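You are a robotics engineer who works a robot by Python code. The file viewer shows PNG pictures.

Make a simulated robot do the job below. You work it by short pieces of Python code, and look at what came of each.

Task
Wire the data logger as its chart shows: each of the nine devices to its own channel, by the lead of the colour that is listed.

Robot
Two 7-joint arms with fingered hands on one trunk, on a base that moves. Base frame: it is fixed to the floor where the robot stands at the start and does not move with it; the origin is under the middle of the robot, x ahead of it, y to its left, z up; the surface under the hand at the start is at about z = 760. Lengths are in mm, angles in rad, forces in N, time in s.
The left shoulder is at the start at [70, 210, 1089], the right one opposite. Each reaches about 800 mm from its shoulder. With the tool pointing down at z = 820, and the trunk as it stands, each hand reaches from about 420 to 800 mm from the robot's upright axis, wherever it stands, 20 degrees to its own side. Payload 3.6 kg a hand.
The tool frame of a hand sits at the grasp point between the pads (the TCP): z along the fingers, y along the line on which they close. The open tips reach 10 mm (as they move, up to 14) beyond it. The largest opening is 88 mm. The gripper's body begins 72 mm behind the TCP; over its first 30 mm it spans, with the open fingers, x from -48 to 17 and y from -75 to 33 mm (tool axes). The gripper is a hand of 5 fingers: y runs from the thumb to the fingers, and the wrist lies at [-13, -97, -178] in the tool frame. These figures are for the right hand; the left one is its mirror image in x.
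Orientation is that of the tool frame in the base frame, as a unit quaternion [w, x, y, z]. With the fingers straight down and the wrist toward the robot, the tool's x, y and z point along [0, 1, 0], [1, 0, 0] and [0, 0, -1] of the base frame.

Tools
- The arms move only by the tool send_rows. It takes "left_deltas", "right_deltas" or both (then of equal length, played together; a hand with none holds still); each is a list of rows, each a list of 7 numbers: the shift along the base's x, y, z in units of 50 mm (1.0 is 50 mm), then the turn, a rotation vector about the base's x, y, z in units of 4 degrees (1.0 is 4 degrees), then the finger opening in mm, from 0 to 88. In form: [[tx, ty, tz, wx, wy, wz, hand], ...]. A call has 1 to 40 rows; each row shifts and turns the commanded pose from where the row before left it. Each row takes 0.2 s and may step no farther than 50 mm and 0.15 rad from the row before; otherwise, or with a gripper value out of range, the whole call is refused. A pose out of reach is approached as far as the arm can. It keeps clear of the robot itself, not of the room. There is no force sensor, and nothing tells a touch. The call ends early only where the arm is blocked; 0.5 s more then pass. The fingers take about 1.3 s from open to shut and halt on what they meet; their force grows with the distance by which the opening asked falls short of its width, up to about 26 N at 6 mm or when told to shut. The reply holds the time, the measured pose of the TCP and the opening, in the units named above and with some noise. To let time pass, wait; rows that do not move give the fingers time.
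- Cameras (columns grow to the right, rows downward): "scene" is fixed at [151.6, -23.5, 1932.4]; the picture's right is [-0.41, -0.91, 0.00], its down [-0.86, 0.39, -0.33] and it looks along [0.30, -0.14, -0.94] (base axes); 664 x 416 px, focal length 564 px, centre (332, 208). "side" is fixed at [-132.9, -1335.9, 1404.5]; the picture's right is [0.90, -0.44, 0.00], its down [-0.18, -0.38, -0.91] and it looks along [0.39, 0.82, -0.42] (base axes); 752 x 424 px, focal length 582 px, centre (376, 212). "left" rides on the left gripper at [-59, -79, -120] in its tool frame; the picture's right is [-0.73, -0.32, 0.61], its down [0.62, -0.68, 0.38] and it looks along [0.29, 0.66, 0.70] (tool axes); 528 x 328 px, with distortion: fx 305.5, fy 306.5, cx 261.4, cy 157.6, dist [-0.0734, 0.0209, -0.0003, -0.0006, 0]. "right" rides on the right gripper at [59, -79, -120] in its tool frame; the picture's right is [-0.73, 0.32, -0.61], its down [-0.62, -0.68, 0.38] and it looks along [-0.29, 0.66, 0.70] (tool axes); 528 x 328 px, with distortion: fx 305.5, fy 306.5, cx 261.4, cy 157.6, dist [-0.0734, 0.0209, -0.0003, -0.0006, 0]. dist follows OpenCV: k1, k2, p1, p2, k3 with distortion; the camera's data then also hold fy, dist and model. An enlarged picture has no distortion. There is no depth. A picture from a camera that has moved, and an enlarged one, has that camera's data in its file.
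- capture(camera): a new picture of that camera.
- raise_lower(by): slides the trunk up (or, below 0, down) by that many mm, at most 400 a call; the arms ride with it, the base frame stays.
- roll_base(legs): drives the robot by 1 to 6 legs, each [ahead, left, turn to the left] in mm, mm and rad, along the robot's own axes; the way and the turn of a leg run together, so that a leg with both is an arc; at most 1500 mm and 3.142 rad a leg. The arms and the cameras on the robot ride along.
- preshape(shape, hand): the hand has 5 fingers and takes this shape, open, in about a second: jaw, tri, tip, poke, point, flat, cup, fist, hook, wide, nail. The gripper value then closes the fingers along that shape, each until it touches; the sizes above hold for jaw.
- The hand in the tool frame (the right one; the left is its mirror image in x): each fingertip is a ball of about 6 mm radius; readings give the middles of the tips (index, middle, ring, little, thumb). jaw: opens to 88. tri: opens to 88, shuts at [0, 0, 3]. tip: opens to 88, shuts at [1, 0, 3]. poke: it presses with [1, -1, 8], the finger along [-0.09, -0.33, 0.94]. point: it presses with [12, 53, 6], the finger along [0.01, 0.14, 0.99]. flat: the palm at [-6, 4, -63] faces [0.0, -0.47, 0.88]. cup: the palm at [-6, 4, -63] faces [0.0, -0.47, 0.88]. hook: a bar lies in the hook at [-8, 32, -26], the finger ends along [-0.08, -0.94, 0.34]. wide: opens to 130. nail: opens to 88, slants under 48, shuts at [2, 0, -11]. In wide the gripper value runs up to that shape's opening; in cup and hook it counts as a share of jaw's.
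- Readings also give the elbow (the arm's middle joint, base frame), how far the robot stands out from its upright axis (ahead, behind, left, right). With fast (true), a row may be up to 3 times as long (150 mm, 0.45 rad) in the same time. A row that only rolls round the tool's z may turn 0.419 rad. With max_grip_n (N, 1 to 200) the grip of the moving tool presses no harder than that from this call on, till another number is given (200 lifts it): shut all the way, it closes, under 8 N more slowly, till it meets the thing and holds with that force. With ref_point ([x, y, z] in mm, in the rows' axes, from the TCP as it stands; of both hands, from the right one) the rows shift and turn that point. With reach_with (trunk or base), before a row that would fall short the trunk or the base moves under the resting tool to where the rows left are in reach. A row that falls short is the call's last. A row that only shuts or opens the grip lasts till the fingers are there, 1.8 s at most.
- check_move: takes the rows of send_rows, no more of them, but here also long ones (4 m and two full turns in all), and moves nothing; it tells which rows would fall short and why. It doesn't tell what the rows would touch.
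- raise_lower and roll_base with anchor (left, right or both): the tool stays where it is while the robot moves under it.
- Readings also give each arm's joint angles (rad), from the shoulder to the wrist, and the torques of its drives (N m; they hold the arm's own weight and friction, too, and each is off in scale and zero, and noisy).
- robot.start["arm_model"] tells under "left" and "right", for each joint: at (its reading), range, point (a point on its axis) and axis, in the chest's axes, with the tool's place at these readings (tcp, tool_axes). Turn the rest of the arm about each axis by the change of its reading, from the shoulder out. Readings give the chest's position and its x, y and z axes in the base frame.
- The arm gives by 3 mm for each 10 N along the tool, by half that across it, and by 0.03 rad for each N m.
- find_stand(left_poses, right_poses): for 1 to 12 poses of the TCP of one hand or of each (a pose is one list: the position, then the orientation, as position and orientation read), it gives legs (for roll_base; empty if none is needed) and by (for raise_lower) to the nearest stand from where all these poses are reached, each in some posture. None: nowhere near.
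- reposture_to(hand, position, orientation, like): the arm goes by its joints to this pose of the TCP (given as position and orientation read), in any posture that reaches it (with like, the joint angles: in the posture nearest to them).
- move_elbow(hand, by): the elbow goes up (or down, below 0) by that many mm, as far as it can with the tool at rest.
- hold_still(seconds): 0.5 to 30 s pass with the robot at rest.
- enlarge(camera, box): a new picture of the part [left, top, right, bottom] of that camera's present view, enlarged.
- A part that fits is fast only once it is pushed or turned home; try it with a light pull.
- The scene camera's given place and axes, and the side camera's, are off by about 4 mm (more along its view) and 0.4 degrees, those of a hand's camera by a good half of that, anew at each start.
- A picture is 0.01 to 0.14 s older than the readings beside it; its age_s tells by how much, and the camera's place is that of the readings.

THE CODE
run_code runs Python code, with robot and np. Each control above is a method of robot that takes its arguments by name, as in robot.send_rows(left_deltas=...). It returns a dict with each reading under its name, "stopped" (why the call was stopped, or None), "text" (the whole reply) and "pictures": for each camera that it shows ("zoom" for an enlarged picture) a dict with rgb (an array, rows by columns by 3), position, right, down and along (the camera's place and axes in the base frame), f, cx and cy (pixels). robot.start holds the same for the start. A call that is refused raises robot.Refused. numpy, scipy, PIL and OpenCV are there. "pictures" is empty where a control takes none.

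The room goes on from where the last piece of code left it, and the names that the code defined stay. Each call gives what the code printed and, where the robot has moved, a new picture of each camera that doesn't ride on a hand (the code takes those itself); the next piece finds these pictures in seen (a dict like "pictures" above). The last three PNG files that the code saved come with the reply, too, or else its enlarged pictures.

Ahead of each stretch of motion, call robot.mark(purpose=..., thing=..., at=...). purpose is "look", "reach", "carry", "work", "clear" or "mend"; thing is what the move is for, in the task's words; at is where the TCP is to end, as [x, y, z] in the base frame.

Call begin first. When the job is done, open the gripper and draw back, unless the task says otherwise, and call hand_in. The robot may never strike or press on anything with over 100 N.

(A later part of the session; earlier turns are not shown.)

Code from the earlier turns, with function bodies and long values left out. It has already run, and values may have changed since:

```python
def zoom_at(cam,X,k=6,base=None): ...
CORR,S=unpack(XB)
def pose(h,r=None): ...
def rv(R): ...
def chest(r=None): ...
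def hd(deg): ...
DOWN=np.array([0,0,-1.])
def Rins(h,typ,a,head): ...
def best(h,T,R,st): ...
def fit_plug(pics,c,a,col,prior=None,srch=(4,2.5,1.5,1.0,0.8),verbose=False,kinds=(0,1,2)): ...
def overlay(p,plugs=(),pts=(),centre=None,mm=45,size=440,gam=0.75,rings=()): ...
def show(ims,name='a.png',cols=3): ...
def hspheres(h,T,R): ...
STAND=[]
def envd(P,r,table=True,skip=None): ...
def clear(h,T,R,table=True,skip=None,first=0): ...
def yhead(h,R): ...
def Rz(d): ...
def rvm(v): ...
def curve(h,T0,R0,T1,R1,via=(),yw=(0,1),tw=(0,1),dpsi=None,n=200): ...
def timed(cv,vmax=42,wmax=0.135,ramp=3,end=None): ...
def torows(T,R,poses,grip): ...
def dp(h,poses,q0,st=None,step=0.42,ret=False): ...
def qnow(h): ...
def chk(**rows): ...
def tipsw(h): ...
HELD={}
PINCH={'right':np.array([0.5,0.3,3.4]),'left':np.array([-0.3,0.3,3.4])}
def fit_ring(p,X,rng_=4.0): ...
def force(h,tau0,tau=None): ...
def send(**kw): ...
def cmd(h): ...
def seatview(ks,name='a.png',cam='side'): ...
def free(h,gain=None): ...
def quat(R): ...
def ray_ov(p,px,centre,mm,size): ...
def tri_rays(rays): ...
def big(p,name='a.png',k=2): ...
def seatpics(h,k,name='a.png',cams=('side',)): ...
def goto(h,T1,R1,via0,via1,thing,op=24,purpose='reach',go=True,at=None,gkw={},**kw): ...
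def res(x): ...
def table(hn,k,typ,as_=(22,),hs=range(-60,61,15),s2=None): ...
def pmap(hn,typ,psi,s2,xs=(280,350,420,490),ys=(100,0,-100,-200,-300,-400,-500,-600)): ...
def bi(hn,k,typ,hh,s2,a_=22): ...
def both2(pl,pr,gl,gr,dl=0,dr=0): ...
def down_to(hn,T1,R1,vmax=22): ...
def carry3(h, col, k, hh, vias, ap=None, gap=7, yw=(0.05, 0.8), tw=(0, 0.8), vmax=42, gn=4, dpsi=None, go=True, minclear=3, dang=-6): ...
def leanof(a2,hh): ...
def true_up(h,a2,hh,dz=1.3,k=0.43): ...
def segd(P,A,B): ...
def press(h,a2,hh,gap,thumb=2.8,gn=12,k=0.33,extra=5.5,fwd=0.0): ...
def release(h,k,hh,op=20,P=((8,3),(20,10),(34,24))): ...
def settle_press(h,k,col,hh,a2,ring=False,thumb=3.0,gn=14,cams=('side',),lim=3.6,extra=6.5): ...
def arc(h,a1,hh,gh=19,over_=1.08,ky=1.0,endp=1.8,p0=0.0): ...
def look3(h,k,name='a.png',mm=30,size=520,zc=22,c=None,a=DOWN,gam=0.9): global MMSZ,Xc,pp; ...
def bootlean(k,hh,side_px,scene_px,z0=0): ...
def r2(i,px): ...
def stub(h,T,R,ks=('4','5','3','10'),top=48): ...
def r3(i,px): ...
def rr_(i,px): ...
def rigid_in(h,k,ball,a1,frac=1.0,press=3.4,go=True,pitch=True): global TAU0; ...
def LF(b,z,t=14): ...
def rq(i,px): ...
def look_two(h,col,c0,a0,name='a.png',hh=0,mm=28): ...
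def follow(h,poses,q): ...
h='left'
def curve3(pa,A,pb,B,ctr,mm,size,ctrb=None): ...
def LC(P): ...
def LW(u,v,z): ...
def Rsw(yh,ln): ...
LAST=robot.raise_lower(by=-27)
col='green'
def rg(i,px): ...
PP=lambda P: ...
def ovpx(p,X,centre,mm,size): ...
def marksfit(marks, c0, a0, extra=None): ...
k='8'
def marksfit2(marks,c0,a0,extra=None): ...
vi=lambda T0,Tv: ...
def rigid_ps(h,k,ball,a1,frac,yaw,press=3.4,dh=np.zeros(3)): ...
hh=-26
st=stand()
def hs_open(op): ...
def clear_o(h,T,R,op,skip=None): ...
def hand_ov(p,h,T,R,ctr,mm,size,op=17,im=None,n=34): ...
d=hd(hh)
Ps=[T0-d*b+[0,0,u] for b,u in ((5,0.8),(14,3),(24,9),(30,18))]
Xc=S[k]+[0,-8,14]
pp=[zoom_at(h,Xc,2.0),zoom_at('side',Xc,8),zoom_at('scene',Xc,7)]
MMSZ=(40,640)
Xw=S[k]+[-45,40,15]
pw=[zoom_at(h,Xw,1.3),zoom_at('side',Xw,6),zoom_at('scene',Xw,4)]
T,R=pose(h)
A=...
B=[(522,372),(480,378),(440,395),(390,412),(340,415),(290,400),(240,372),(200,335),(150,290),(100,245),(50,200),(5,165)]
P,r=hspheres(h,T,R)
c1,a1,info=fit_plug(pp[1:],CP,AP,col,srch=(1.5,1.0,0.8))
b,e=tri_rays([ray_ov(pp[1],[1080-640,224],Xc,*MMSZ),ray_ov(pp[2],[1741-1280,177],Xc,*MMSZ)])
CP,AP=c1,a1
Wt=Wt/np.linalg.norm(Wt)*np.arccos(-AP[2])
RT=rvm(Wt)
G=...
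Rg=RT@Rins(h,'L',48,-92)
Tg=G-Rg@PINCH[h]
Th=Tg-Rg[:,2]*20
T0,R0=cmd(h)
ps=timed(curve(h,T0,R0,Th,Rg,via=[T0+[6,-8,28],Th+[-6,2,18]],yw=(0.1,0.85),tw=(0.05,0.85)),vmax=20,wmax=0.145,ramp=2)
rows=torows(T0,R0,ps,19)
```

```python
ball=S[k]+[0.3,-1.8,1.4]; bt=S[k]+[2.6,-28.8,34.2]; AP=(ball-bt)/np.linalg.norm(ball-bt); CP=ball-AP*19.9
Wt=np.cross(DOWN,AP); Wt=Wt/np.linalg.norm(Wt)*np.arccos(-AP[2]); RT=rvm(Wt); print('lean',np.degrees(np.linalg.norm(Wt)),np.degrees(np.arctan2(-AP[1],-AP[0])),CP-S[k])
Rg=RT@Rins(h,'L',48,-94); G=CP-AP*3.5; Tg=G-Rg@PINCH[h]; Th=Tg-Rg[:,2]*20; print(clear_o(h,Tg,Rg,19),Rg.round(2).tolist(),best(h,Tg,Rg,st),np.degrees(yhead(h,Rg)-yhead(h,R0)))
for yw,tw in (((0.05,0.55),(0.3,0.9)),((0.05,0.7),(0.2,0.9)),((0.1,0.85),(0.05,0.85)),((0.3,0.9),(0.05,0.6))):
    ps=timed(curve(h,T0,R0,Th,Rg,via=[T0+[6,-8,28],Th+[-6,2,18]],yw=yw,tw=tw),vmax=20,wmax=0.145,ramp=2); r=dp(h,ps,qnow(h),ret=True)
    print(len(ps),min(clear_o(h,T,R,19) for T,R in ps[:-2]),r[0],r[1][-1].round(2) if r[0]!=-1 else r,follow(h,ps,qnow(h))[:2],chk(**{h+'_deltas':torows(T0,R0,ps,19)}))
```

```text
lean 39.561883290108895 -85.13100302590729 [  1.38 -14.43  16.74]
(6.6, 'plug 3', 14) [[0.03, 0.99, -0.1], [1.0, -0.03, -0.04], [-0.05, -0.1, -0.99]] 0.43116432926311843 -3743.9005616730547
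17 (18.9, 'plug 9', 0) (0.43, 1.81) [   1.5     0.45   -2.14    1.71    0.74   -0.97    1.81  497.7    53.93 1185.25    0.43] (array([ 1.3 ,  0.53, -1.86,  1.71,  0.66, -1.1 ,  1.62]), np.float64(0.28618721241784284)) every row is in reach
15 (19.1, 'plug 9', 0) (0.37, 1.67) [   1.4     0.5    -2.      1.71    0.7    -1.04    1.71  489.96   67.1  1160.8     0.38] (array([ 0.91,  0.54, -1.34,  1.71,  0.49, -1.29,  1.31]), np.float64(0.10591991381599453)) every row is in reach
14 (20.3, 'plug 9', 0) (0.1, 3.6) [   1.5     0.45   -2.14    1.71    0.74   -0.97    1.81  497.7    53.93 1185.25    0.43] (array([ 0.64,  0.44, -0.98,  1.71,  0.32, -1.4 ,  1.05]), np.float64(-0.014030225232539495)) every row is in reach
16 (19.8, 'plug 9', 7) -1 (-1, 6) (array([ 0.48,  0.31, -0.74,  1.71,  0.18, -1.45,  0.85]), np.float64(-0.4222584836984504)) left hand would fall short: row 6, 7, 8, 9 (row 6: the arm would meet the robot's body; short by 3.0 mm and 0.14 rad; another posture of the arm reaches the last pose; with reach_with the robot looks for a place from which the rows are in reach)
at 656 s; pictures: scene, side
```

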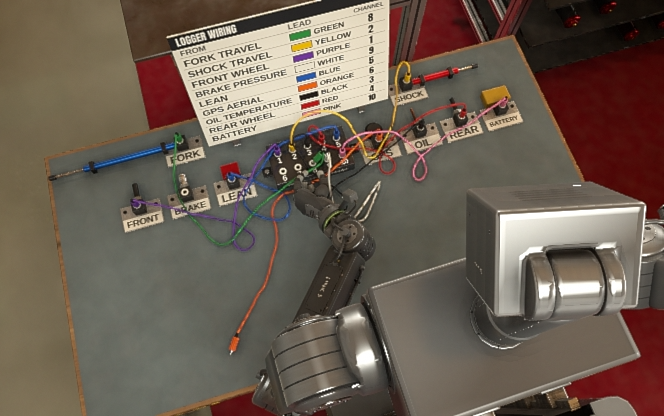

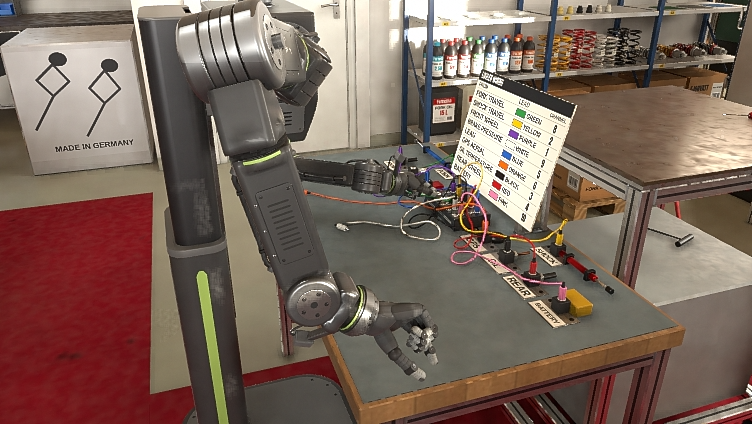

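```python
ps=timed(curve(h,T0,R0,Th,Rg,via=[T0+[4,-8,30],Th+[-10,2,22]],yw=(0.05,0.6),tw=(0.25,0.88)),vmax=20,wmax=0.145,ramp=2); rows=torows(T0,R0,ps,19); s=chk(**{h+'_deltas':rows}); print(len(ps),follow(h,ps,qnow(h))[:2],s)
assert s.endswith('every row is in reach')
robot.mark(purpose='mend',thing='green plug at channel 8',at=Tg.round(0).tolist())
send(**{h+'_deltas':rows}); free(h); print(qnow(h))
Xc=S[k]+[0,-12,20]; pp=[zoom_at(h,Xc,2.0),zoom_at('side',Xc,8),zoom_at('scene',Xc,7)]; MMSZ=(40,640)
show([overlay(p,[(CP,AP)],pts=tipsw(h),centre=Xc,mm=40,size=640,rings=[S[k]],gam=0.8) for p in pp],'a.png')
```

```text
16 (array([ 1.08,  0.56, -1.57,  1.71,  0.57, -1.21,  1.45]), np.float64(0.1828033637213713)) every row is in reach
reading - commanded [ 1.17  0.35 -0.9 ] [-0.07  0.16  0.23]
[ 1.06  0.56 -1.56  1.72  0.56 -1.22  1.45]
at 660 s; pictures: scene, side, a.png
```

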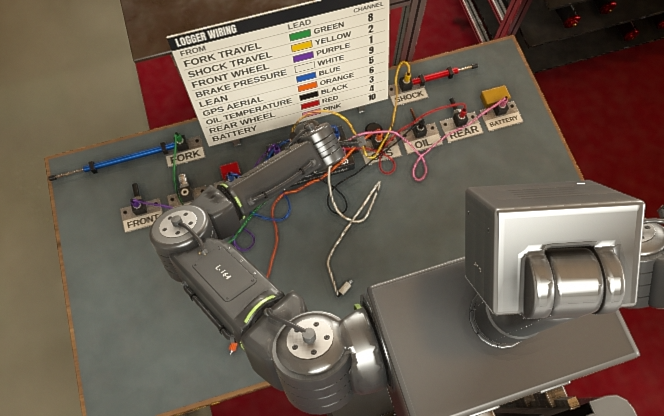

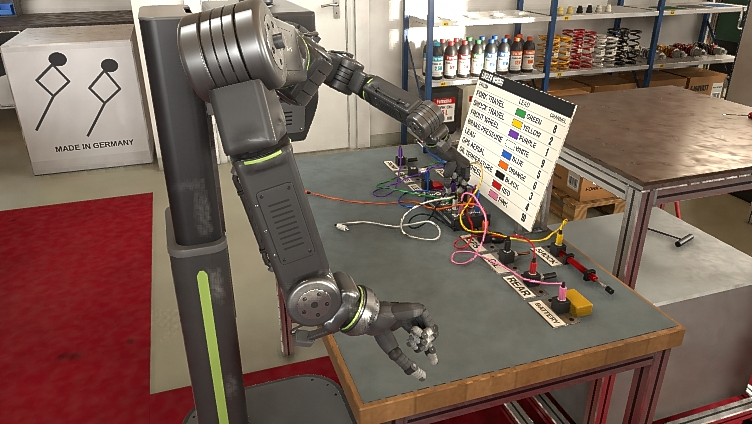

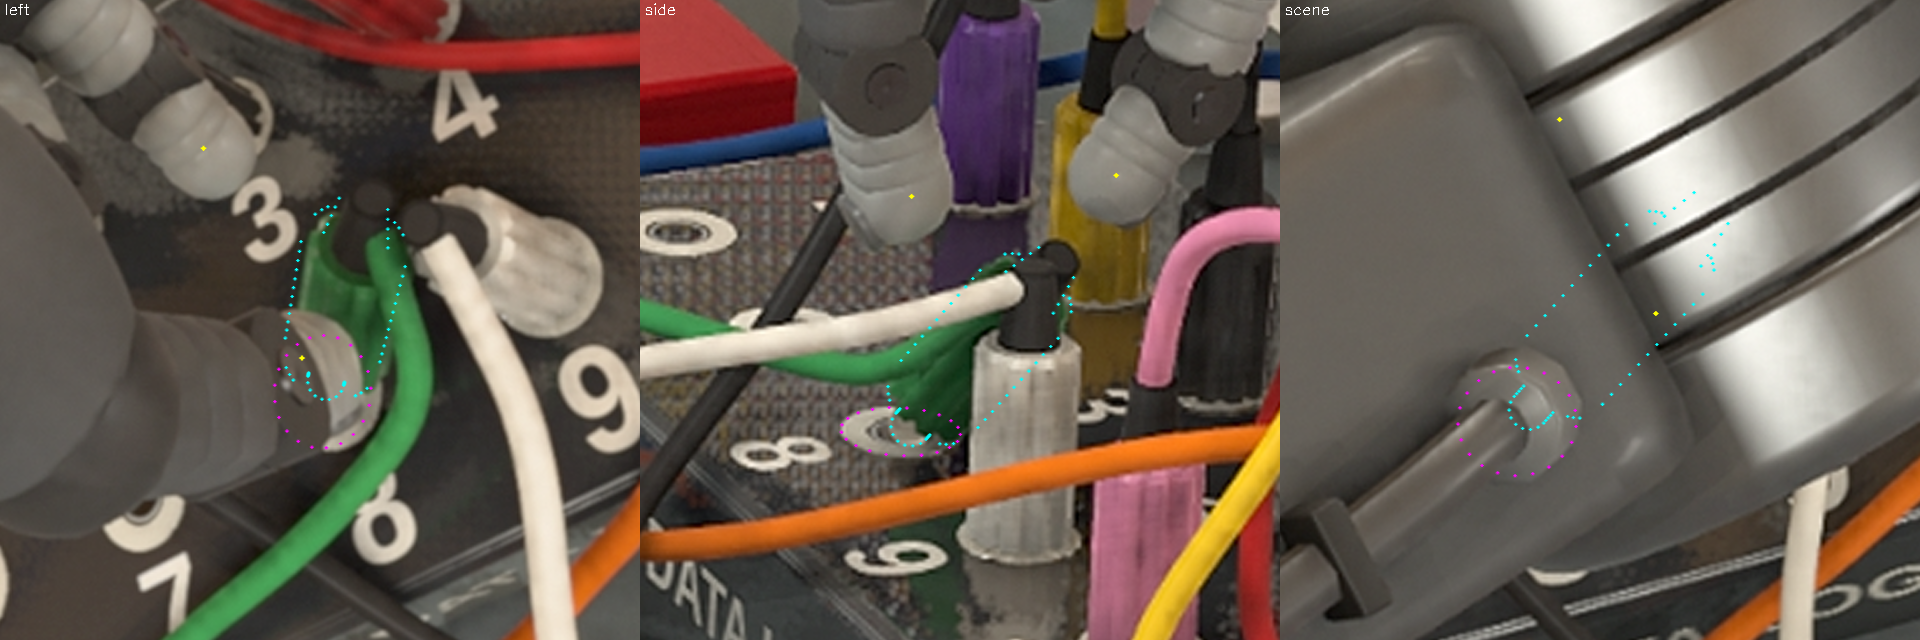

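```python
wv=np.cross(-AP,[0,0,1.]); wv/=np.linalg.norm(wv); wv*=np.sign(wv[0]); nv=np.cross(wv,AP); nv*=np.sign(nv[2]); print(wv,nv)
def PC(gh,w,n): return CP-AP*(gh-13)+wv*w+nv*n
T0,R0=cmd(h); pts=[PC(22,0.8,13),PC(13,1.3,9.5),PC(11.5,1.5,4.5),PC(14,1.2,1.2),PC(16.3,1.0,0.2)]; ps=[(p-Rg@PINCH[h],Rg) for p in pts]; print([clear_o(h,T,R,16) for T,R in ps])
send(**{h+'_deltas':torows(T0,R0,ps,15.5)}); free(h); print(LAST[h+'_fingertips'])
pp=[zoom_at(h,Xc,2.0),zoom_at('side',Xc,9)]; MMSZ=(32,760)
show([overlay(p,[(CP,AP)],pts=tipsw(h),centre=Xc,mm=32,size=760,rings=[S[k]],gam=0.7) for p in pp],'a.png')
```

```text
[ 1.    0.08 -0.  ] [-0.07  0.77  0.64]
[(9.5, 'plug 3', 2), (3.3, 'plug 3', 3), (3.2, 'plug 3', 3), (5.0, 'plug 3', 14), (6.2, 'plug 3', 14)]
reading - commanded [ 0.79  0.18 -0.3 ] [-0.07  0.16  0.23]
[[-0.1, 13.1, 3.2], [7.2, -2.9, -39.3], [20.6, -6.1, -45.9], [31.3, -7.1, -51.7], [0.0, -14.4, 2.0]]
at 661 s; pictures: scene, side, a.png
```

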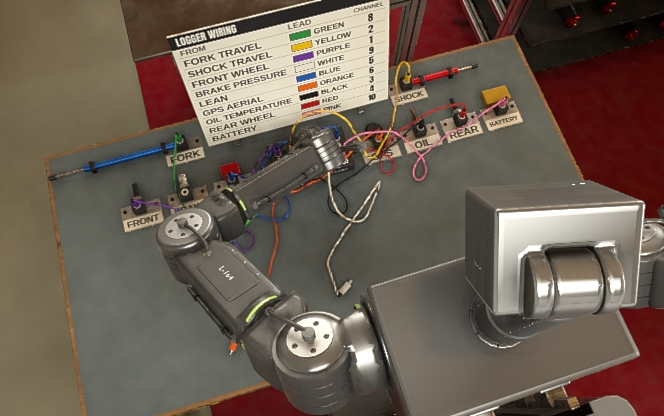

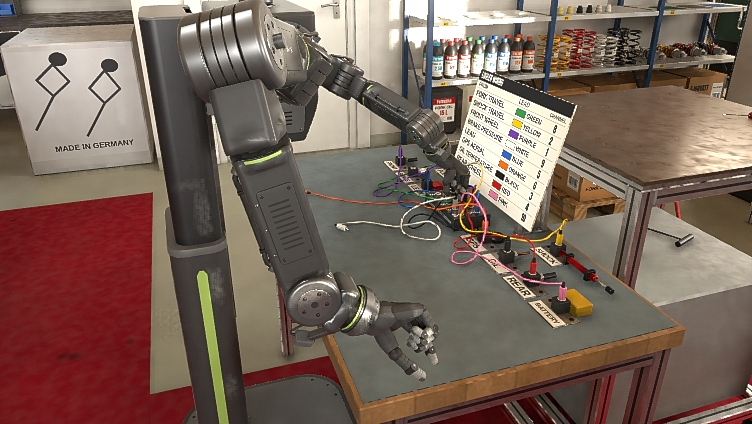

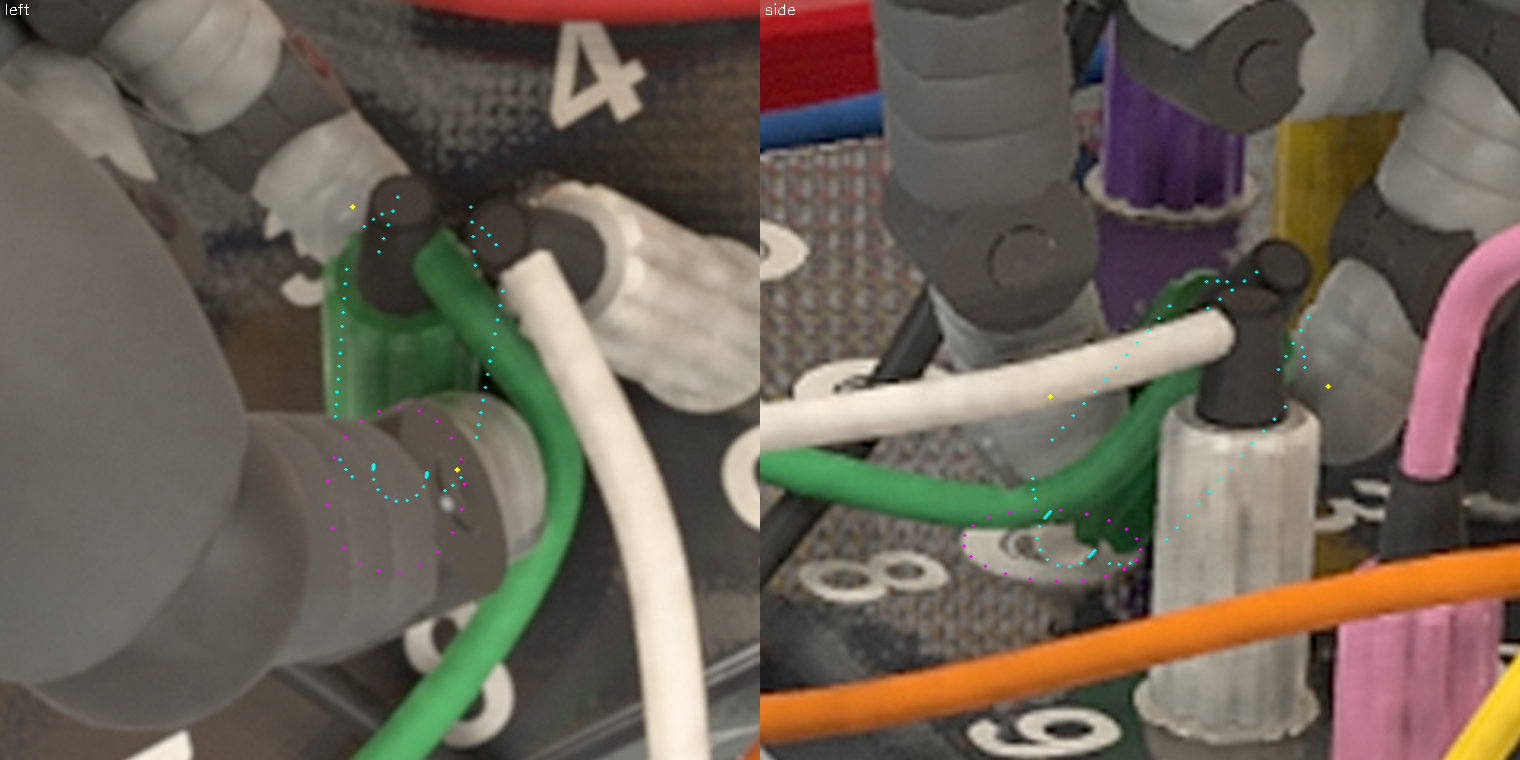

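```python
wb,e=tri_rays([ray_ov(pp[1],[1246-760,299],Xc,*MMSZ),ray_ov(pp[0],[497,226],Xc,*MMSZ)]); print('white boot',wb-S['9'],e)
gb,e=tri_rays([ray_ov(pp[1],[1282-760,262],Xc,*MMSZ),ray_ov(pp[0],[403,202],Xc,*MMSZ)]); print('green boot',gb-S[k],e)
print('ring9',fit_ring(pp[0],S['9'],4.0),pp[0].get('dpos')); pp[0].pop('dpos',None)
tw=tipsw(h); m=(tw[0]+tw[1])/2; print([t-S[k] for t in tw],m-S[k])
for bl in ([0.3,-1.8,1.4],[0.2,-0.8,0.6]):
    a_=S[k]+bl-gb; L=np.linalg.norm(a_); a_/=L; v=m-gb; al=v@a_; pe=v-al*a_; n_=np.cross(pose(h)[1][:,1],a_); n_*=np.sign(n_[2]); n_/=np.linalg.norm(n_); print('len %.1f'%L,a_,'gh %.1f'%(36-al),'n %.1f'%(pe@n_),'w %.1f'%(pe@pose(h)[1][:,1]))
```

```text
white boot [ 0.52  1.23 36.06] [0.08, 0.08]
green boot [  3.17 -26.96  35.87] [0.17, 0.17]
ring9 (array([0.3, 0.5]), 0.7) [ 0.47 -0.09  0.33]
[array([ 16.07, -16.29,  18.01]), array([-11.15, -15.29,  21.98])] [  2.46 -15.79  20.  ]
len 42.8 [-0.07  0.59 -0.81] gh 16.6 n -0.3 w 0.6
len 44.0 [-0.07  0.59 -0.8 ] gh 16.6 n -0.4 w 0.6
at 661 s; pictures: none, as the robot has not moved
```

```python
T0,R0=cmd(h); send(**{h+'_deltas':torows(T0,R0,[(T0-R0[:,1]*0.5,R0),(T0-R0[:,1]*0.5,R0),(T0-R0[:,1]*0.5,R0)],0)},max_grip_n=5); print(LAST[h+'_fingertips'],pose(h)[0]-cmd(h)[0])
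pp=[zoom_at(h,Xc,2.0),zoom_at('side',Xc,9)]; MMSZ=(32,760)
show([overlay(p,[(gb+a_*23,a_)],pts=tipsw(h),centre=Xc,mm=32,size=760,rings=[S[k]],gam=0.7) for p in pp],'a.png')
```

```text
[[-1.2, 8.9, 3.1], [6.9, -3.2, -45.3], [21.2, -5.9, -50.6], [29.9, -7.4, -56.0], [0.2, -13.2, 2.9]] [-1.01 -0.38  0.53]
at 663 s; pictures: scene, side, a.png
```

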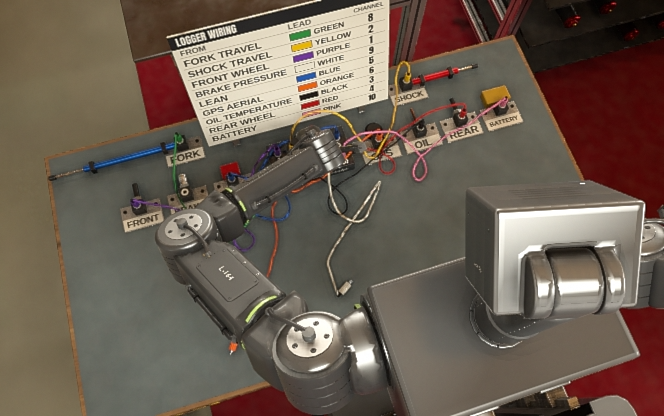

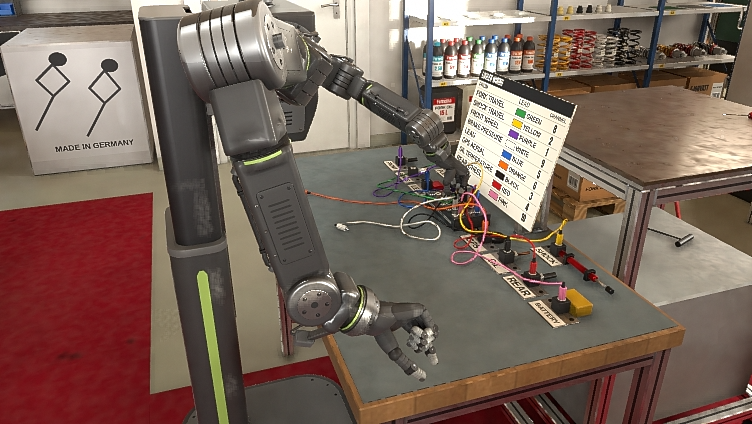

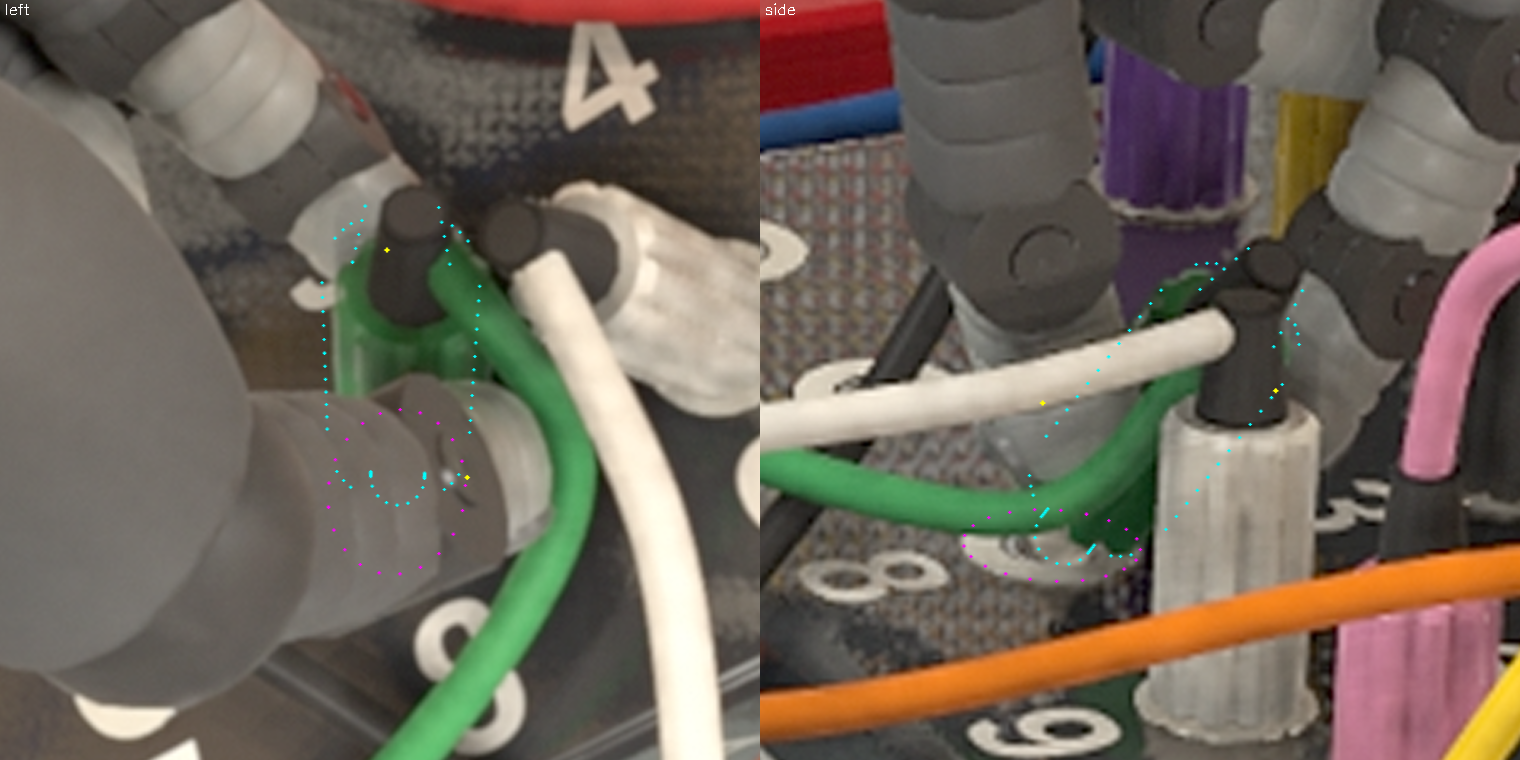

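```python
gb,e=tri_rays([ray_ov(pp[1],[1273-760,262],Xc,*MMSZ),ray_ov(pp[0],[412,213],Xc,*MMSZ)]); wb,e2=tri_rays([ray_ov(pp[1],[1246-760,299],Xc,*MMSZ),ray_ov(pp[0],[508,229],Xc,*MMSZ)]); print(gb-S[k],e,wb-S['9'],e2)
ball=S[k]+[0.2,-1.4,1.1]; a_=(ball-gb)/np.linalg.norm(ball-gb); print(a_,np.linalg.norm(ball-gb)); T0,R0=cmd(h); f=np.array(LAST[h+'_fingertips']); mt=(f[0]+f[4])/2; m=T0+R0@mt; v=m-gb; print('gh',36-v@a_,'perp',v-(v@a_)*a_, 'reading based',(lambda v:v-(v@a_)*a_)(pose(h)[0]+pose(h)[1]@mt-gb))
w=np.cross(a_,DOWN); w=w/np.linalg.norm(w)*np.arccos(-a_[2]); W=rv(Rz(12)@rvm(w)); print(np.degrees(np.linalg.norm(W)),Rz(12).round(2))
ps=[]
for s_,dz in ((0.1,0),(0.3,-0.3),(0.52,-0.8),(0.74,-1.4),(0.92,-2.2),(1,-3.0)):
    Rr=rvm(W*s_); ps.append((T0+(Rr-np.eye(3))@(T0-ball)+np.r_[(S[k]-ball)[:2]*min(1,s_*1.4),dz],Rr@R0))
print([clear(h,*p) for p in ps],clear(h,ps[-1][0]-[0,0,7],ps[-1][1]),ps[-1][0]+ps[-1][1]@mt-S[k],ps[-1][1].round(2)); rows=torows(T0,R0,ps,0); print(chk(**{h+'_deltas':rows+[[0,0,-0.25,0,0,0,0]]}))
```

```text
[  1.78 -27.37  36.22] [0.37, 0.37] [-0.37  0.37 36.47] [0.19, 0.19]
[-0.04  0.59 -0.8 ] 43.704936014843426
gh 16.365704271076673 perp [-1.23 -0.62 -0.4 ] reading based [-2.27 -0.64 -0.37]
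38.38498770243028 [[ 0.98 -0.21  0.  ]
 [ 0.21  0.98  0.  ]
 [ 0.    0.    1.  ]]
[(6.9, 'plug 3', 3), (4.3, 'plug 3', 3), (4.8, 'plug 3', 3), (8.4, 'plug 3', 3), (10.3, 'plug 2', 14), (10.6, 'plug 2', 14)] (7.9, 'plug 2', 4) [-1.04 -0.99 22.17] [[-0.12  0.99  0.07]
 [ 0.77  0.13 -0.63]
 [-0.63 -0.02 -0.78]]
every row is in reach
at 663 s; pictures: scene, side
```

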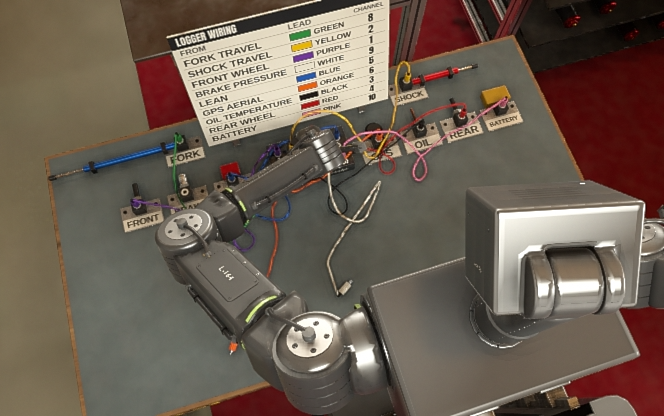

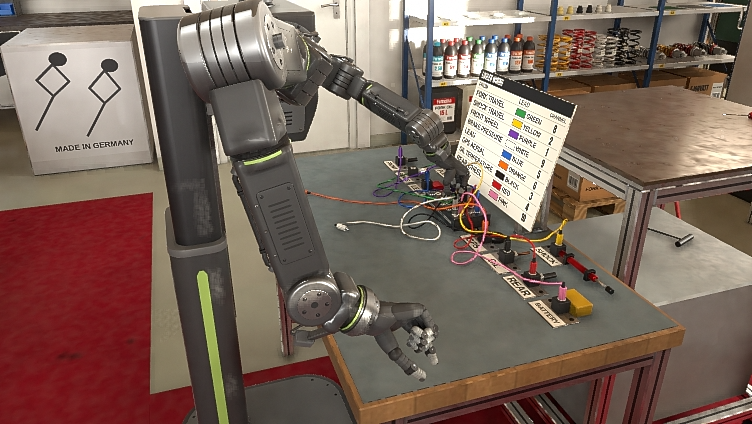

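```python
TAU0=LAST[h+'_joint torques']; robot.mark(purpose='work',thing='green plug into channel 8',at=(S[k]+[0,0,17]).round(0).tolist())
send(**{h+'_deltas':rows}); print('F',force(h,TAU0),LAST[h+'_fingertips'][0],LAST[h+'_fingertips'][4],pose(h)[0]-cmd(h)[0]); hh=-84
look3(h,k,mm=30,size=600,gam=0.8)
```

```text
F [-8.88  5.5   4.65] [-1.7, 9.1, 3.9] [0.2, -13.2, 2.9] [ 0.05 -0.3   3.28]
at 664 s; pictures: scene, side, a.png
```

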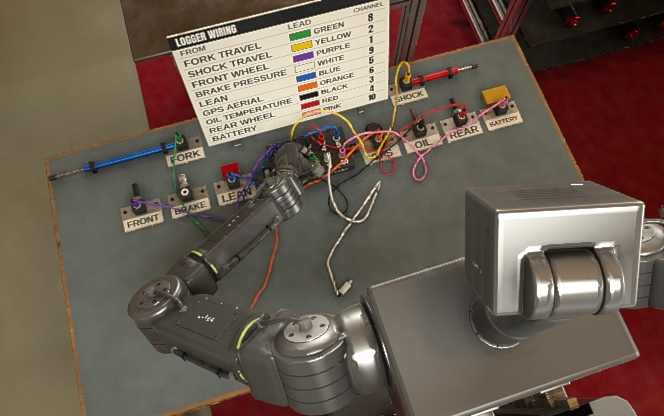

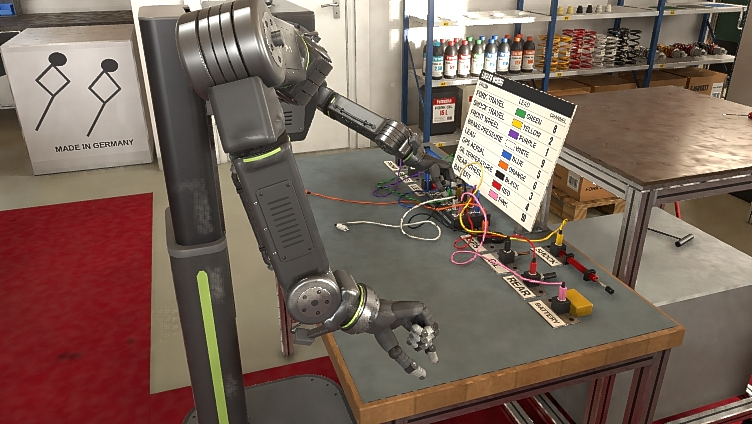

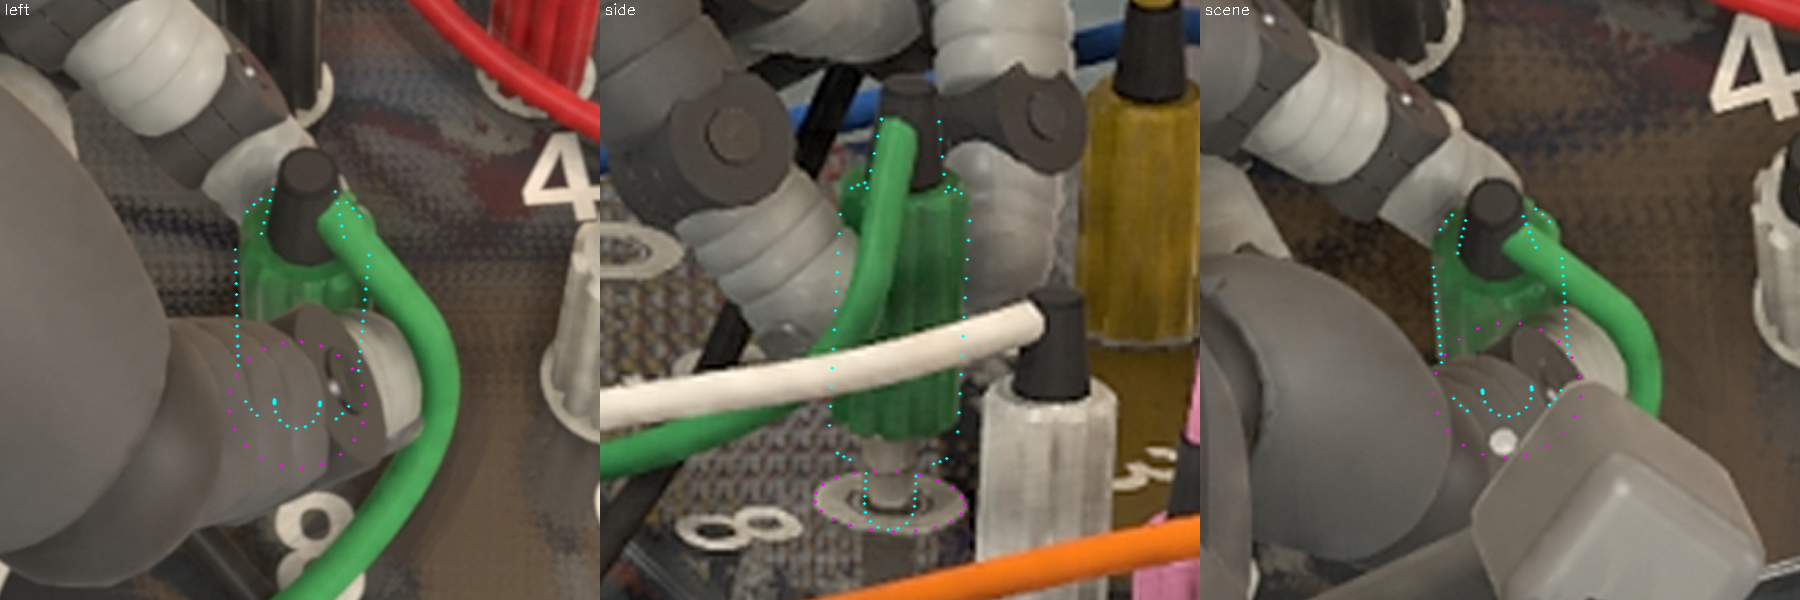

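```python
a2=bootlean(k,hh,[311,87],[296,201]); rr=fit_ring(pp[0],S['9'],3.5); print(rr)
c2,a3,info=fit_plug(pp[1:],S[k]+[0,0,22],a2,col,srch=(1.5,1.0,0.8)); print(c2-S[k],a3,info,'tip',c2+a3*22.4-S[k])
print([ (pose(h)[0]-cmd(h)[0]).round(1)]); r=robot.capture(camera=h); print(np.array(r[h+'_position'])-cmd(h)[0] if h+'_position' in r else list(r.keys()))
X=S[k]+[0,0,4]; p1=zoom_at('side',X,14); Xw=S[k]+[15,30,30]; p2=zoom_at('side',Xw,6); p3=zoom_at('scene',Xw,5)
show([overlay(p1,[(c2,a3)],centre=X,mm=12,size=600,rings=[S[k]],gam=0.8),overlay(p2,[],centre=Xw,mm=55,size=600,gam=0.6),overlay(p3,[],centre=Xw,mm=55,size=600,gam=0.6)],'a.png')
```

```text
boot [-0.14 -0.29 45.21] [0.11, 0.11] gap 9.2 lean [ 0.35 -0.21]
(array([0.44, 0.2 ]), 0.63)
[-0.59 -0.32 22.82] [-0.02 -0.02 -1.  ] [27, 22] tip [-0.93 -0.81  0.43]
[array([ 0. , -0.3,  3.3])]
['stopped', 'text', 'taken', 'pictures']
at 664 s; pictures: a.png
```

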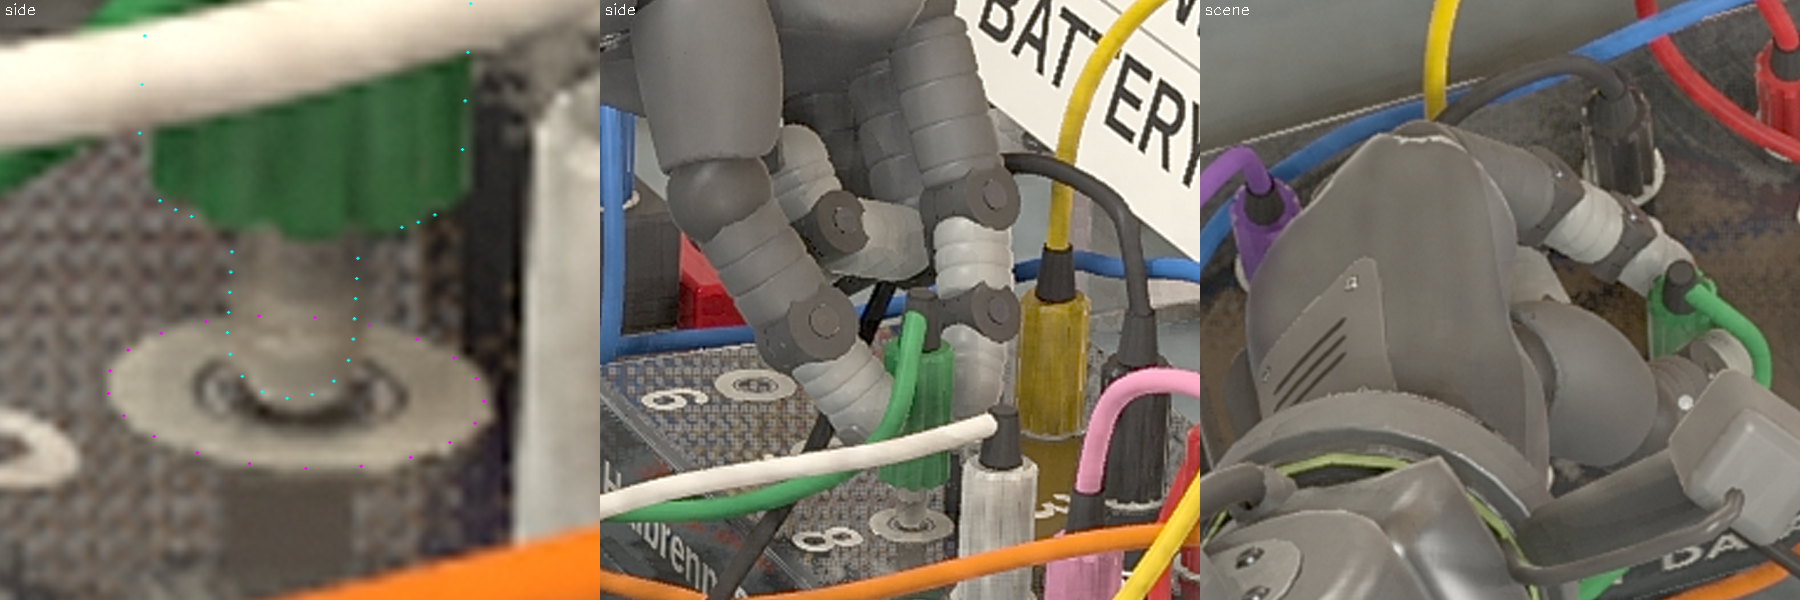

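```python
T0,R0=cmd(h); ps_=[]
for i in range(6):
    p=robot.capture(camera=h)['pictures'][h]; ps_.append(np.array(p['position'])-(T0+R0@np.array([-59,-79,-120])))
print(np.array(ps_).round(1),np.mean(ps_,0))
print(np.degrees(rv(pose(h)[1]@R0.T)),qnow(h),LAST[h+'_joint torques'],TAU0,LAST[h+'_elbow'] if h+'_elbow' in LAST else None,chest()[0]); print(LAST['text'][:1500])
P,r=hspheres(h,*pose(h)); d_=envd(P,r); print({q:(round(v.min(),1),int(v.argmin())) for q,v in d_.items() if v.min()<40})
```

```text
[[-1.1 -0.9  3.7]
 [-1.1 -0.9  3.7]
 [-1.1 -0.9  3.7]
 [-1.1 -0.9  3.7]
 [-1.1 -0.9  3.7]
 [-1.1 -0.9  3.7]] [-1.1  -0.88  3.74]
[0.31 0.05 0.01] [ 0.68  0.8  -1.32  1.79  0.15 -0.64  1.94] [12.75, 3.0, 4.51, 2.61, -0.24, 0.04, -0.06] [16.82, 0.79, 5.0, 1.63, -0.5, -0.14, -0.04] [379.1, 157.6, 1041.5] [ 112.7 -226.8 1224.3]
time: 664.4
left_position: [632.7, -189.3, 821.5]
left_orientation: [0.243, 0.617, 0.713, -0.227]
left_gripper_width: 7.7
left_shape: tip
left_fingertips: [[-1.7, 9.1, 3.9], [6.7, -3.0, -46.5], [21.1, -5.0, -53.4], [30.5, -4.7, -57.4], [0.2, -13.2, 2.9]]
left_joint angles: [0.681, 0.799, -1.318, 1.789, 0.154, -0.639, 1.939]
left_joint torques: [12.75, 3.0, 4.51, 2.61, -0.24, 0.04, -0.06]
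left_elbow: [379.1, 157.6, 1041.5]
right_position: [205.0, -795.4, 881.0]
right_orientation: [0.333, 0.449, 0.808, -0.185]
right_gripper_width: 23.8
right_shape: tip
right_fingertips: [[0.6, 17.4, 4.1], [-7.2, -3.1, -40.1], [-20.4, -5.3, -46.4], [-30.6, -6.6, -51.4], [-0.2, -18.2, 3.6]]
right_joint angles: [0.869, 2.121, -2.267, 1.963, -1.862, -0.733, 2.152]
right_joint torques: [-2.21, 9.9, 1.51, -0.67, -0.08, -0.71, -0.07]
right_elbow: [9.4, -699.3, 1297.5]
left joints allow a turn about the tool's z of: [5.76, -2.269]
trunk travel left (down, up): [-756.0, 184.0]
robot x, y, heading: [112.7, -220.7, -0.112]
stands out: [542.0, 267.0, 481.0, 579.0]
chest position: [112.7, -226.8, 1224.3]
chest axes: [[0.9936, -0.1131, -0.001], [0.1131, 0.9936, 0.001], [0.0009, -0.0012, 1.0]]
{'logger': (np.float64(18.9), 7), 'plug 4': (np.float64(34.5), 0), 'plug 3': (np.float64(14.6), 2), 'plug 9': (np.float64(19.3), 7), 'plug 2': (np.float64(11.7), 14), 'plug 1': (np.float64(19.1), 24)}
at 664 s; pictures: none, as the robot has not moved
```

```python
T0,R0=cmd(h); TAU0=LAST[h+'_joint torques']
send(**{h+'_deltas':torows(T0,R0,[(T0+[0.2,0.1,-1.5],R0),(T0+[0.3,0.2,-3.0],R0)],0)}); print('F',force(h,TAU0),LAST[h+'_fingertips'][0],LAST[h+'_fingertips'][4],pose(h)[0]-cmd(h)[0],pose(h)[0]-S[k])
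look3(h,k,mm=30,size=600,gam=0.8)
```

```text
F [ 1.88 -2.1  -4.99] [-1.7, 9.1, 3.9] [-1.1, -11.8, 3.6] [ 0.95 -1.3   4.38] [ 2.08  0.46 25.51]
at 665 s; pictures: scene, side, a.png
```

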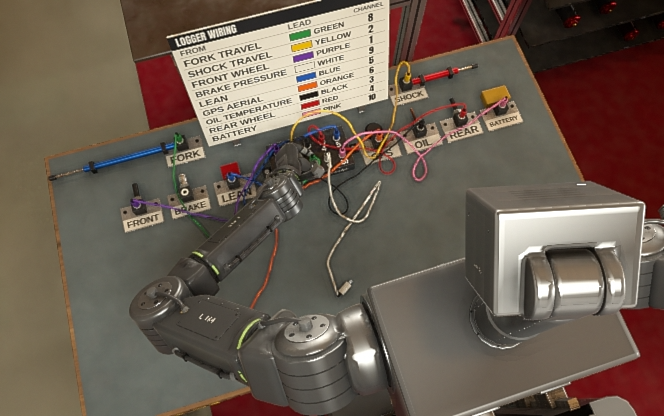

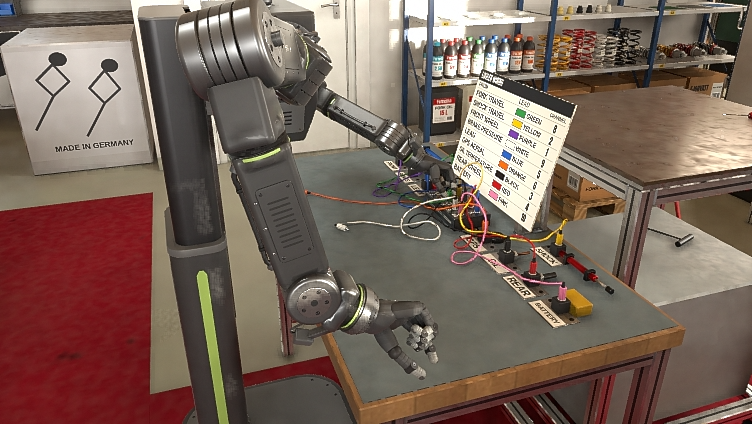

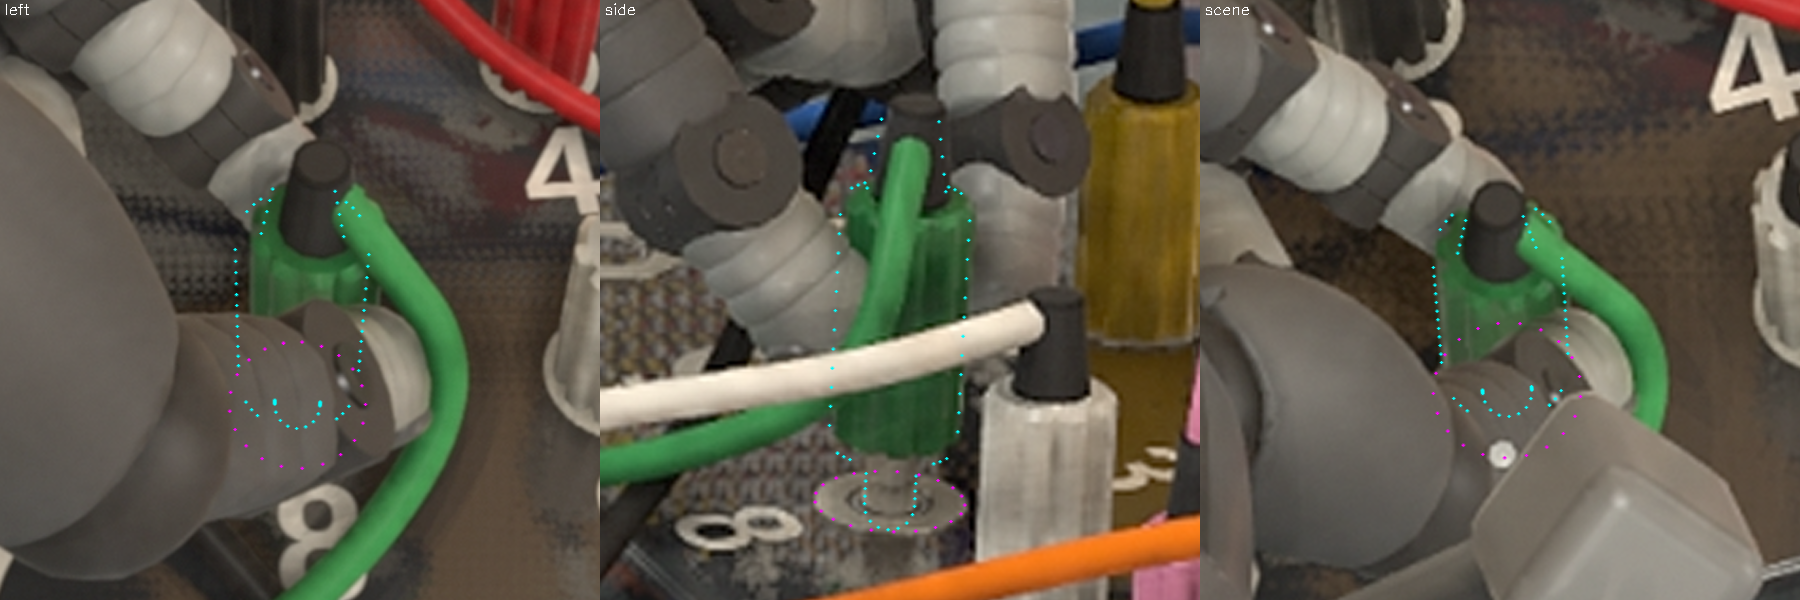

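```python
a2=bootlean(k,hh,[317,104],[299,205])
press(h,a2,hh,7.3,thumb=0.9,gn=13,k=0.4,extra=5.0,fwd=0.0)
look3(h,k,c=S[k]+[0,0,13],zc=18,mm=30,size=600,gam=0.8)
```

```text
boot [ 0.26 -0.72 43.42] [0.02, 0.02] gap 7.4 lean [0.98 0.24]
F [ -1.21  -2.06 -17.16] [-1.4, 8.2, 2.9] [-1.4, -10.1, 1.8] reading - commanded [ 0.98 -1.66  6.38]
at 666 s; pictures: scene, side, a.png
```

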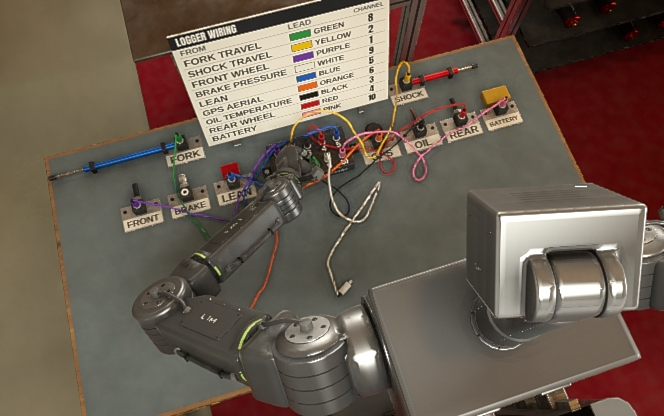

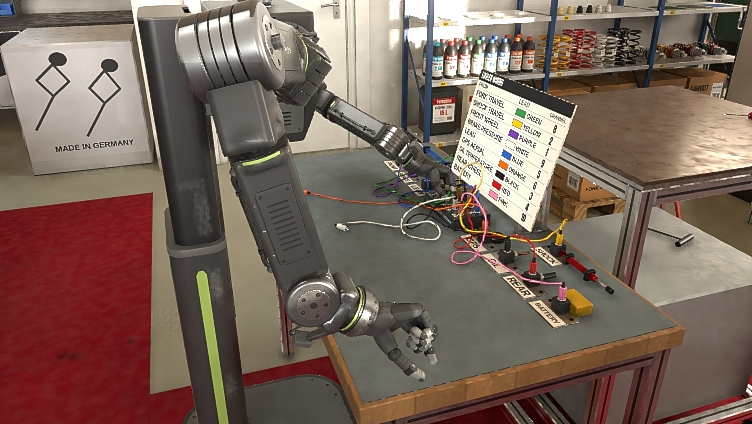

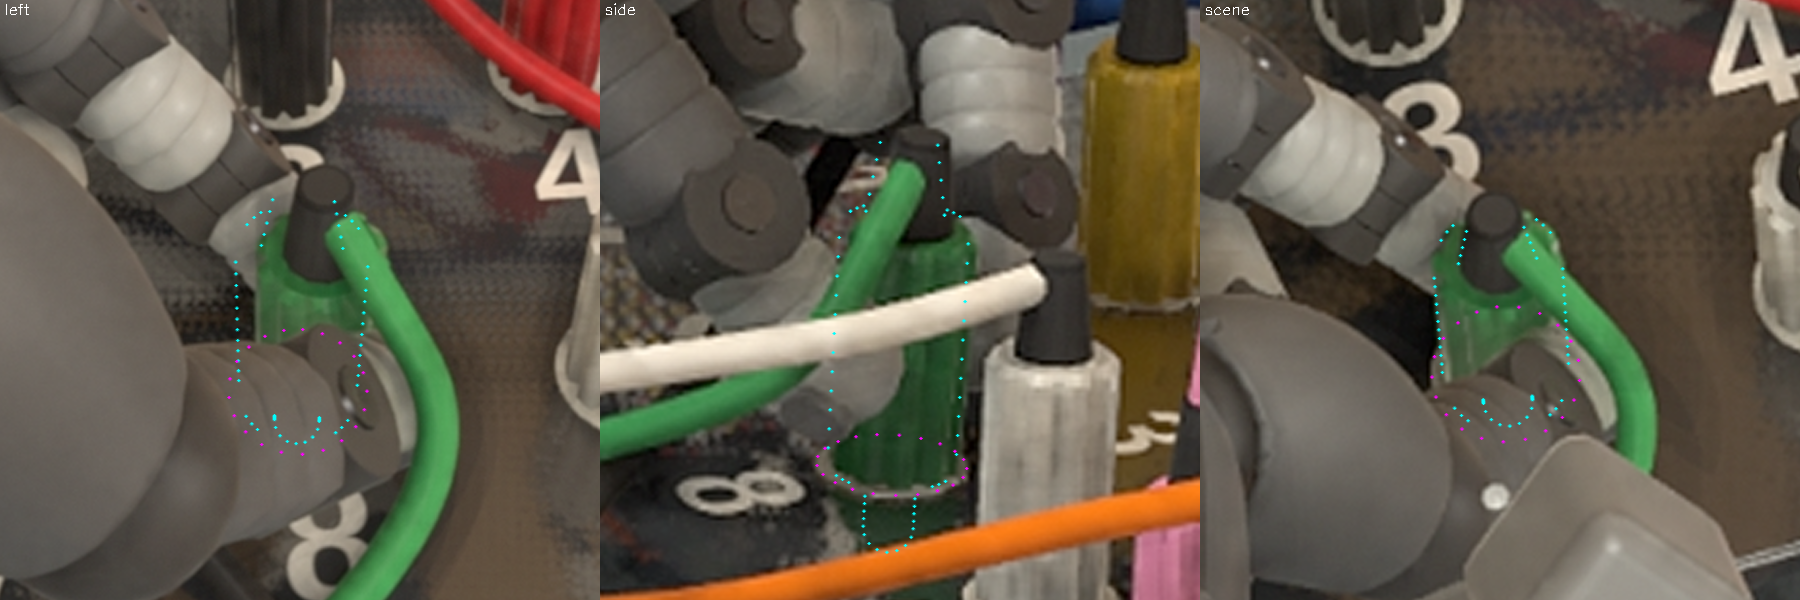

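```python
a2=bootlean(k,hh,[322,136],[293,214]); gap=np.linalg.norm(tri_rays([ray_ov(pp[1],[322,136],Xc,*MMSZ),ray_ov(pp[2],[293,214],Xc,*MMSZ)])[0]-S[k])-36
if gap<0.8:
    T0,R0=cmd(h); d=hd(hh); Ta=T0+[0,0,4.0]; Ps=[Ta,Ta]+[Ta-d*b+[-x,0,u] for b,u,x in ((6,8,0),(14,22,2),(22,42,10),(26,64,28))]; print([clear_o(h,p+[0,0,3],R0,20,skip=k) for p in Ps])
    robot.mark(purpose='clear',thing='plug in channel 8',at=Ps[-1].round(0).tolist())
    send(**{h+'_deltas':torows(T0,R0,[(p,R0) for p in Ps],19)},max_grip_n=9); HELD.pop(h,None); free(h); STAND.append(k)
    seatview(['8','9','3','2','1','4','10','5'])
```

```text
boot [ 1.27 -0.38 35.67] [0.03, 0.03] gap -0.3 lean [0.83 1.97]
[(5.9, 'plug 2', 4), (5.9, 'plug 2', 4), (8.7, 'plug 2', 4), (18.4, 'plug 2', 3), (36.8, 'plug 2', 2), (64.8, 'plug 2', 1)]
reading - commanded [ 0.2  -0.32  1.28] [ 0.17 -0.05  0.22]
at 669 s; pictures: scene, side, a.png
```

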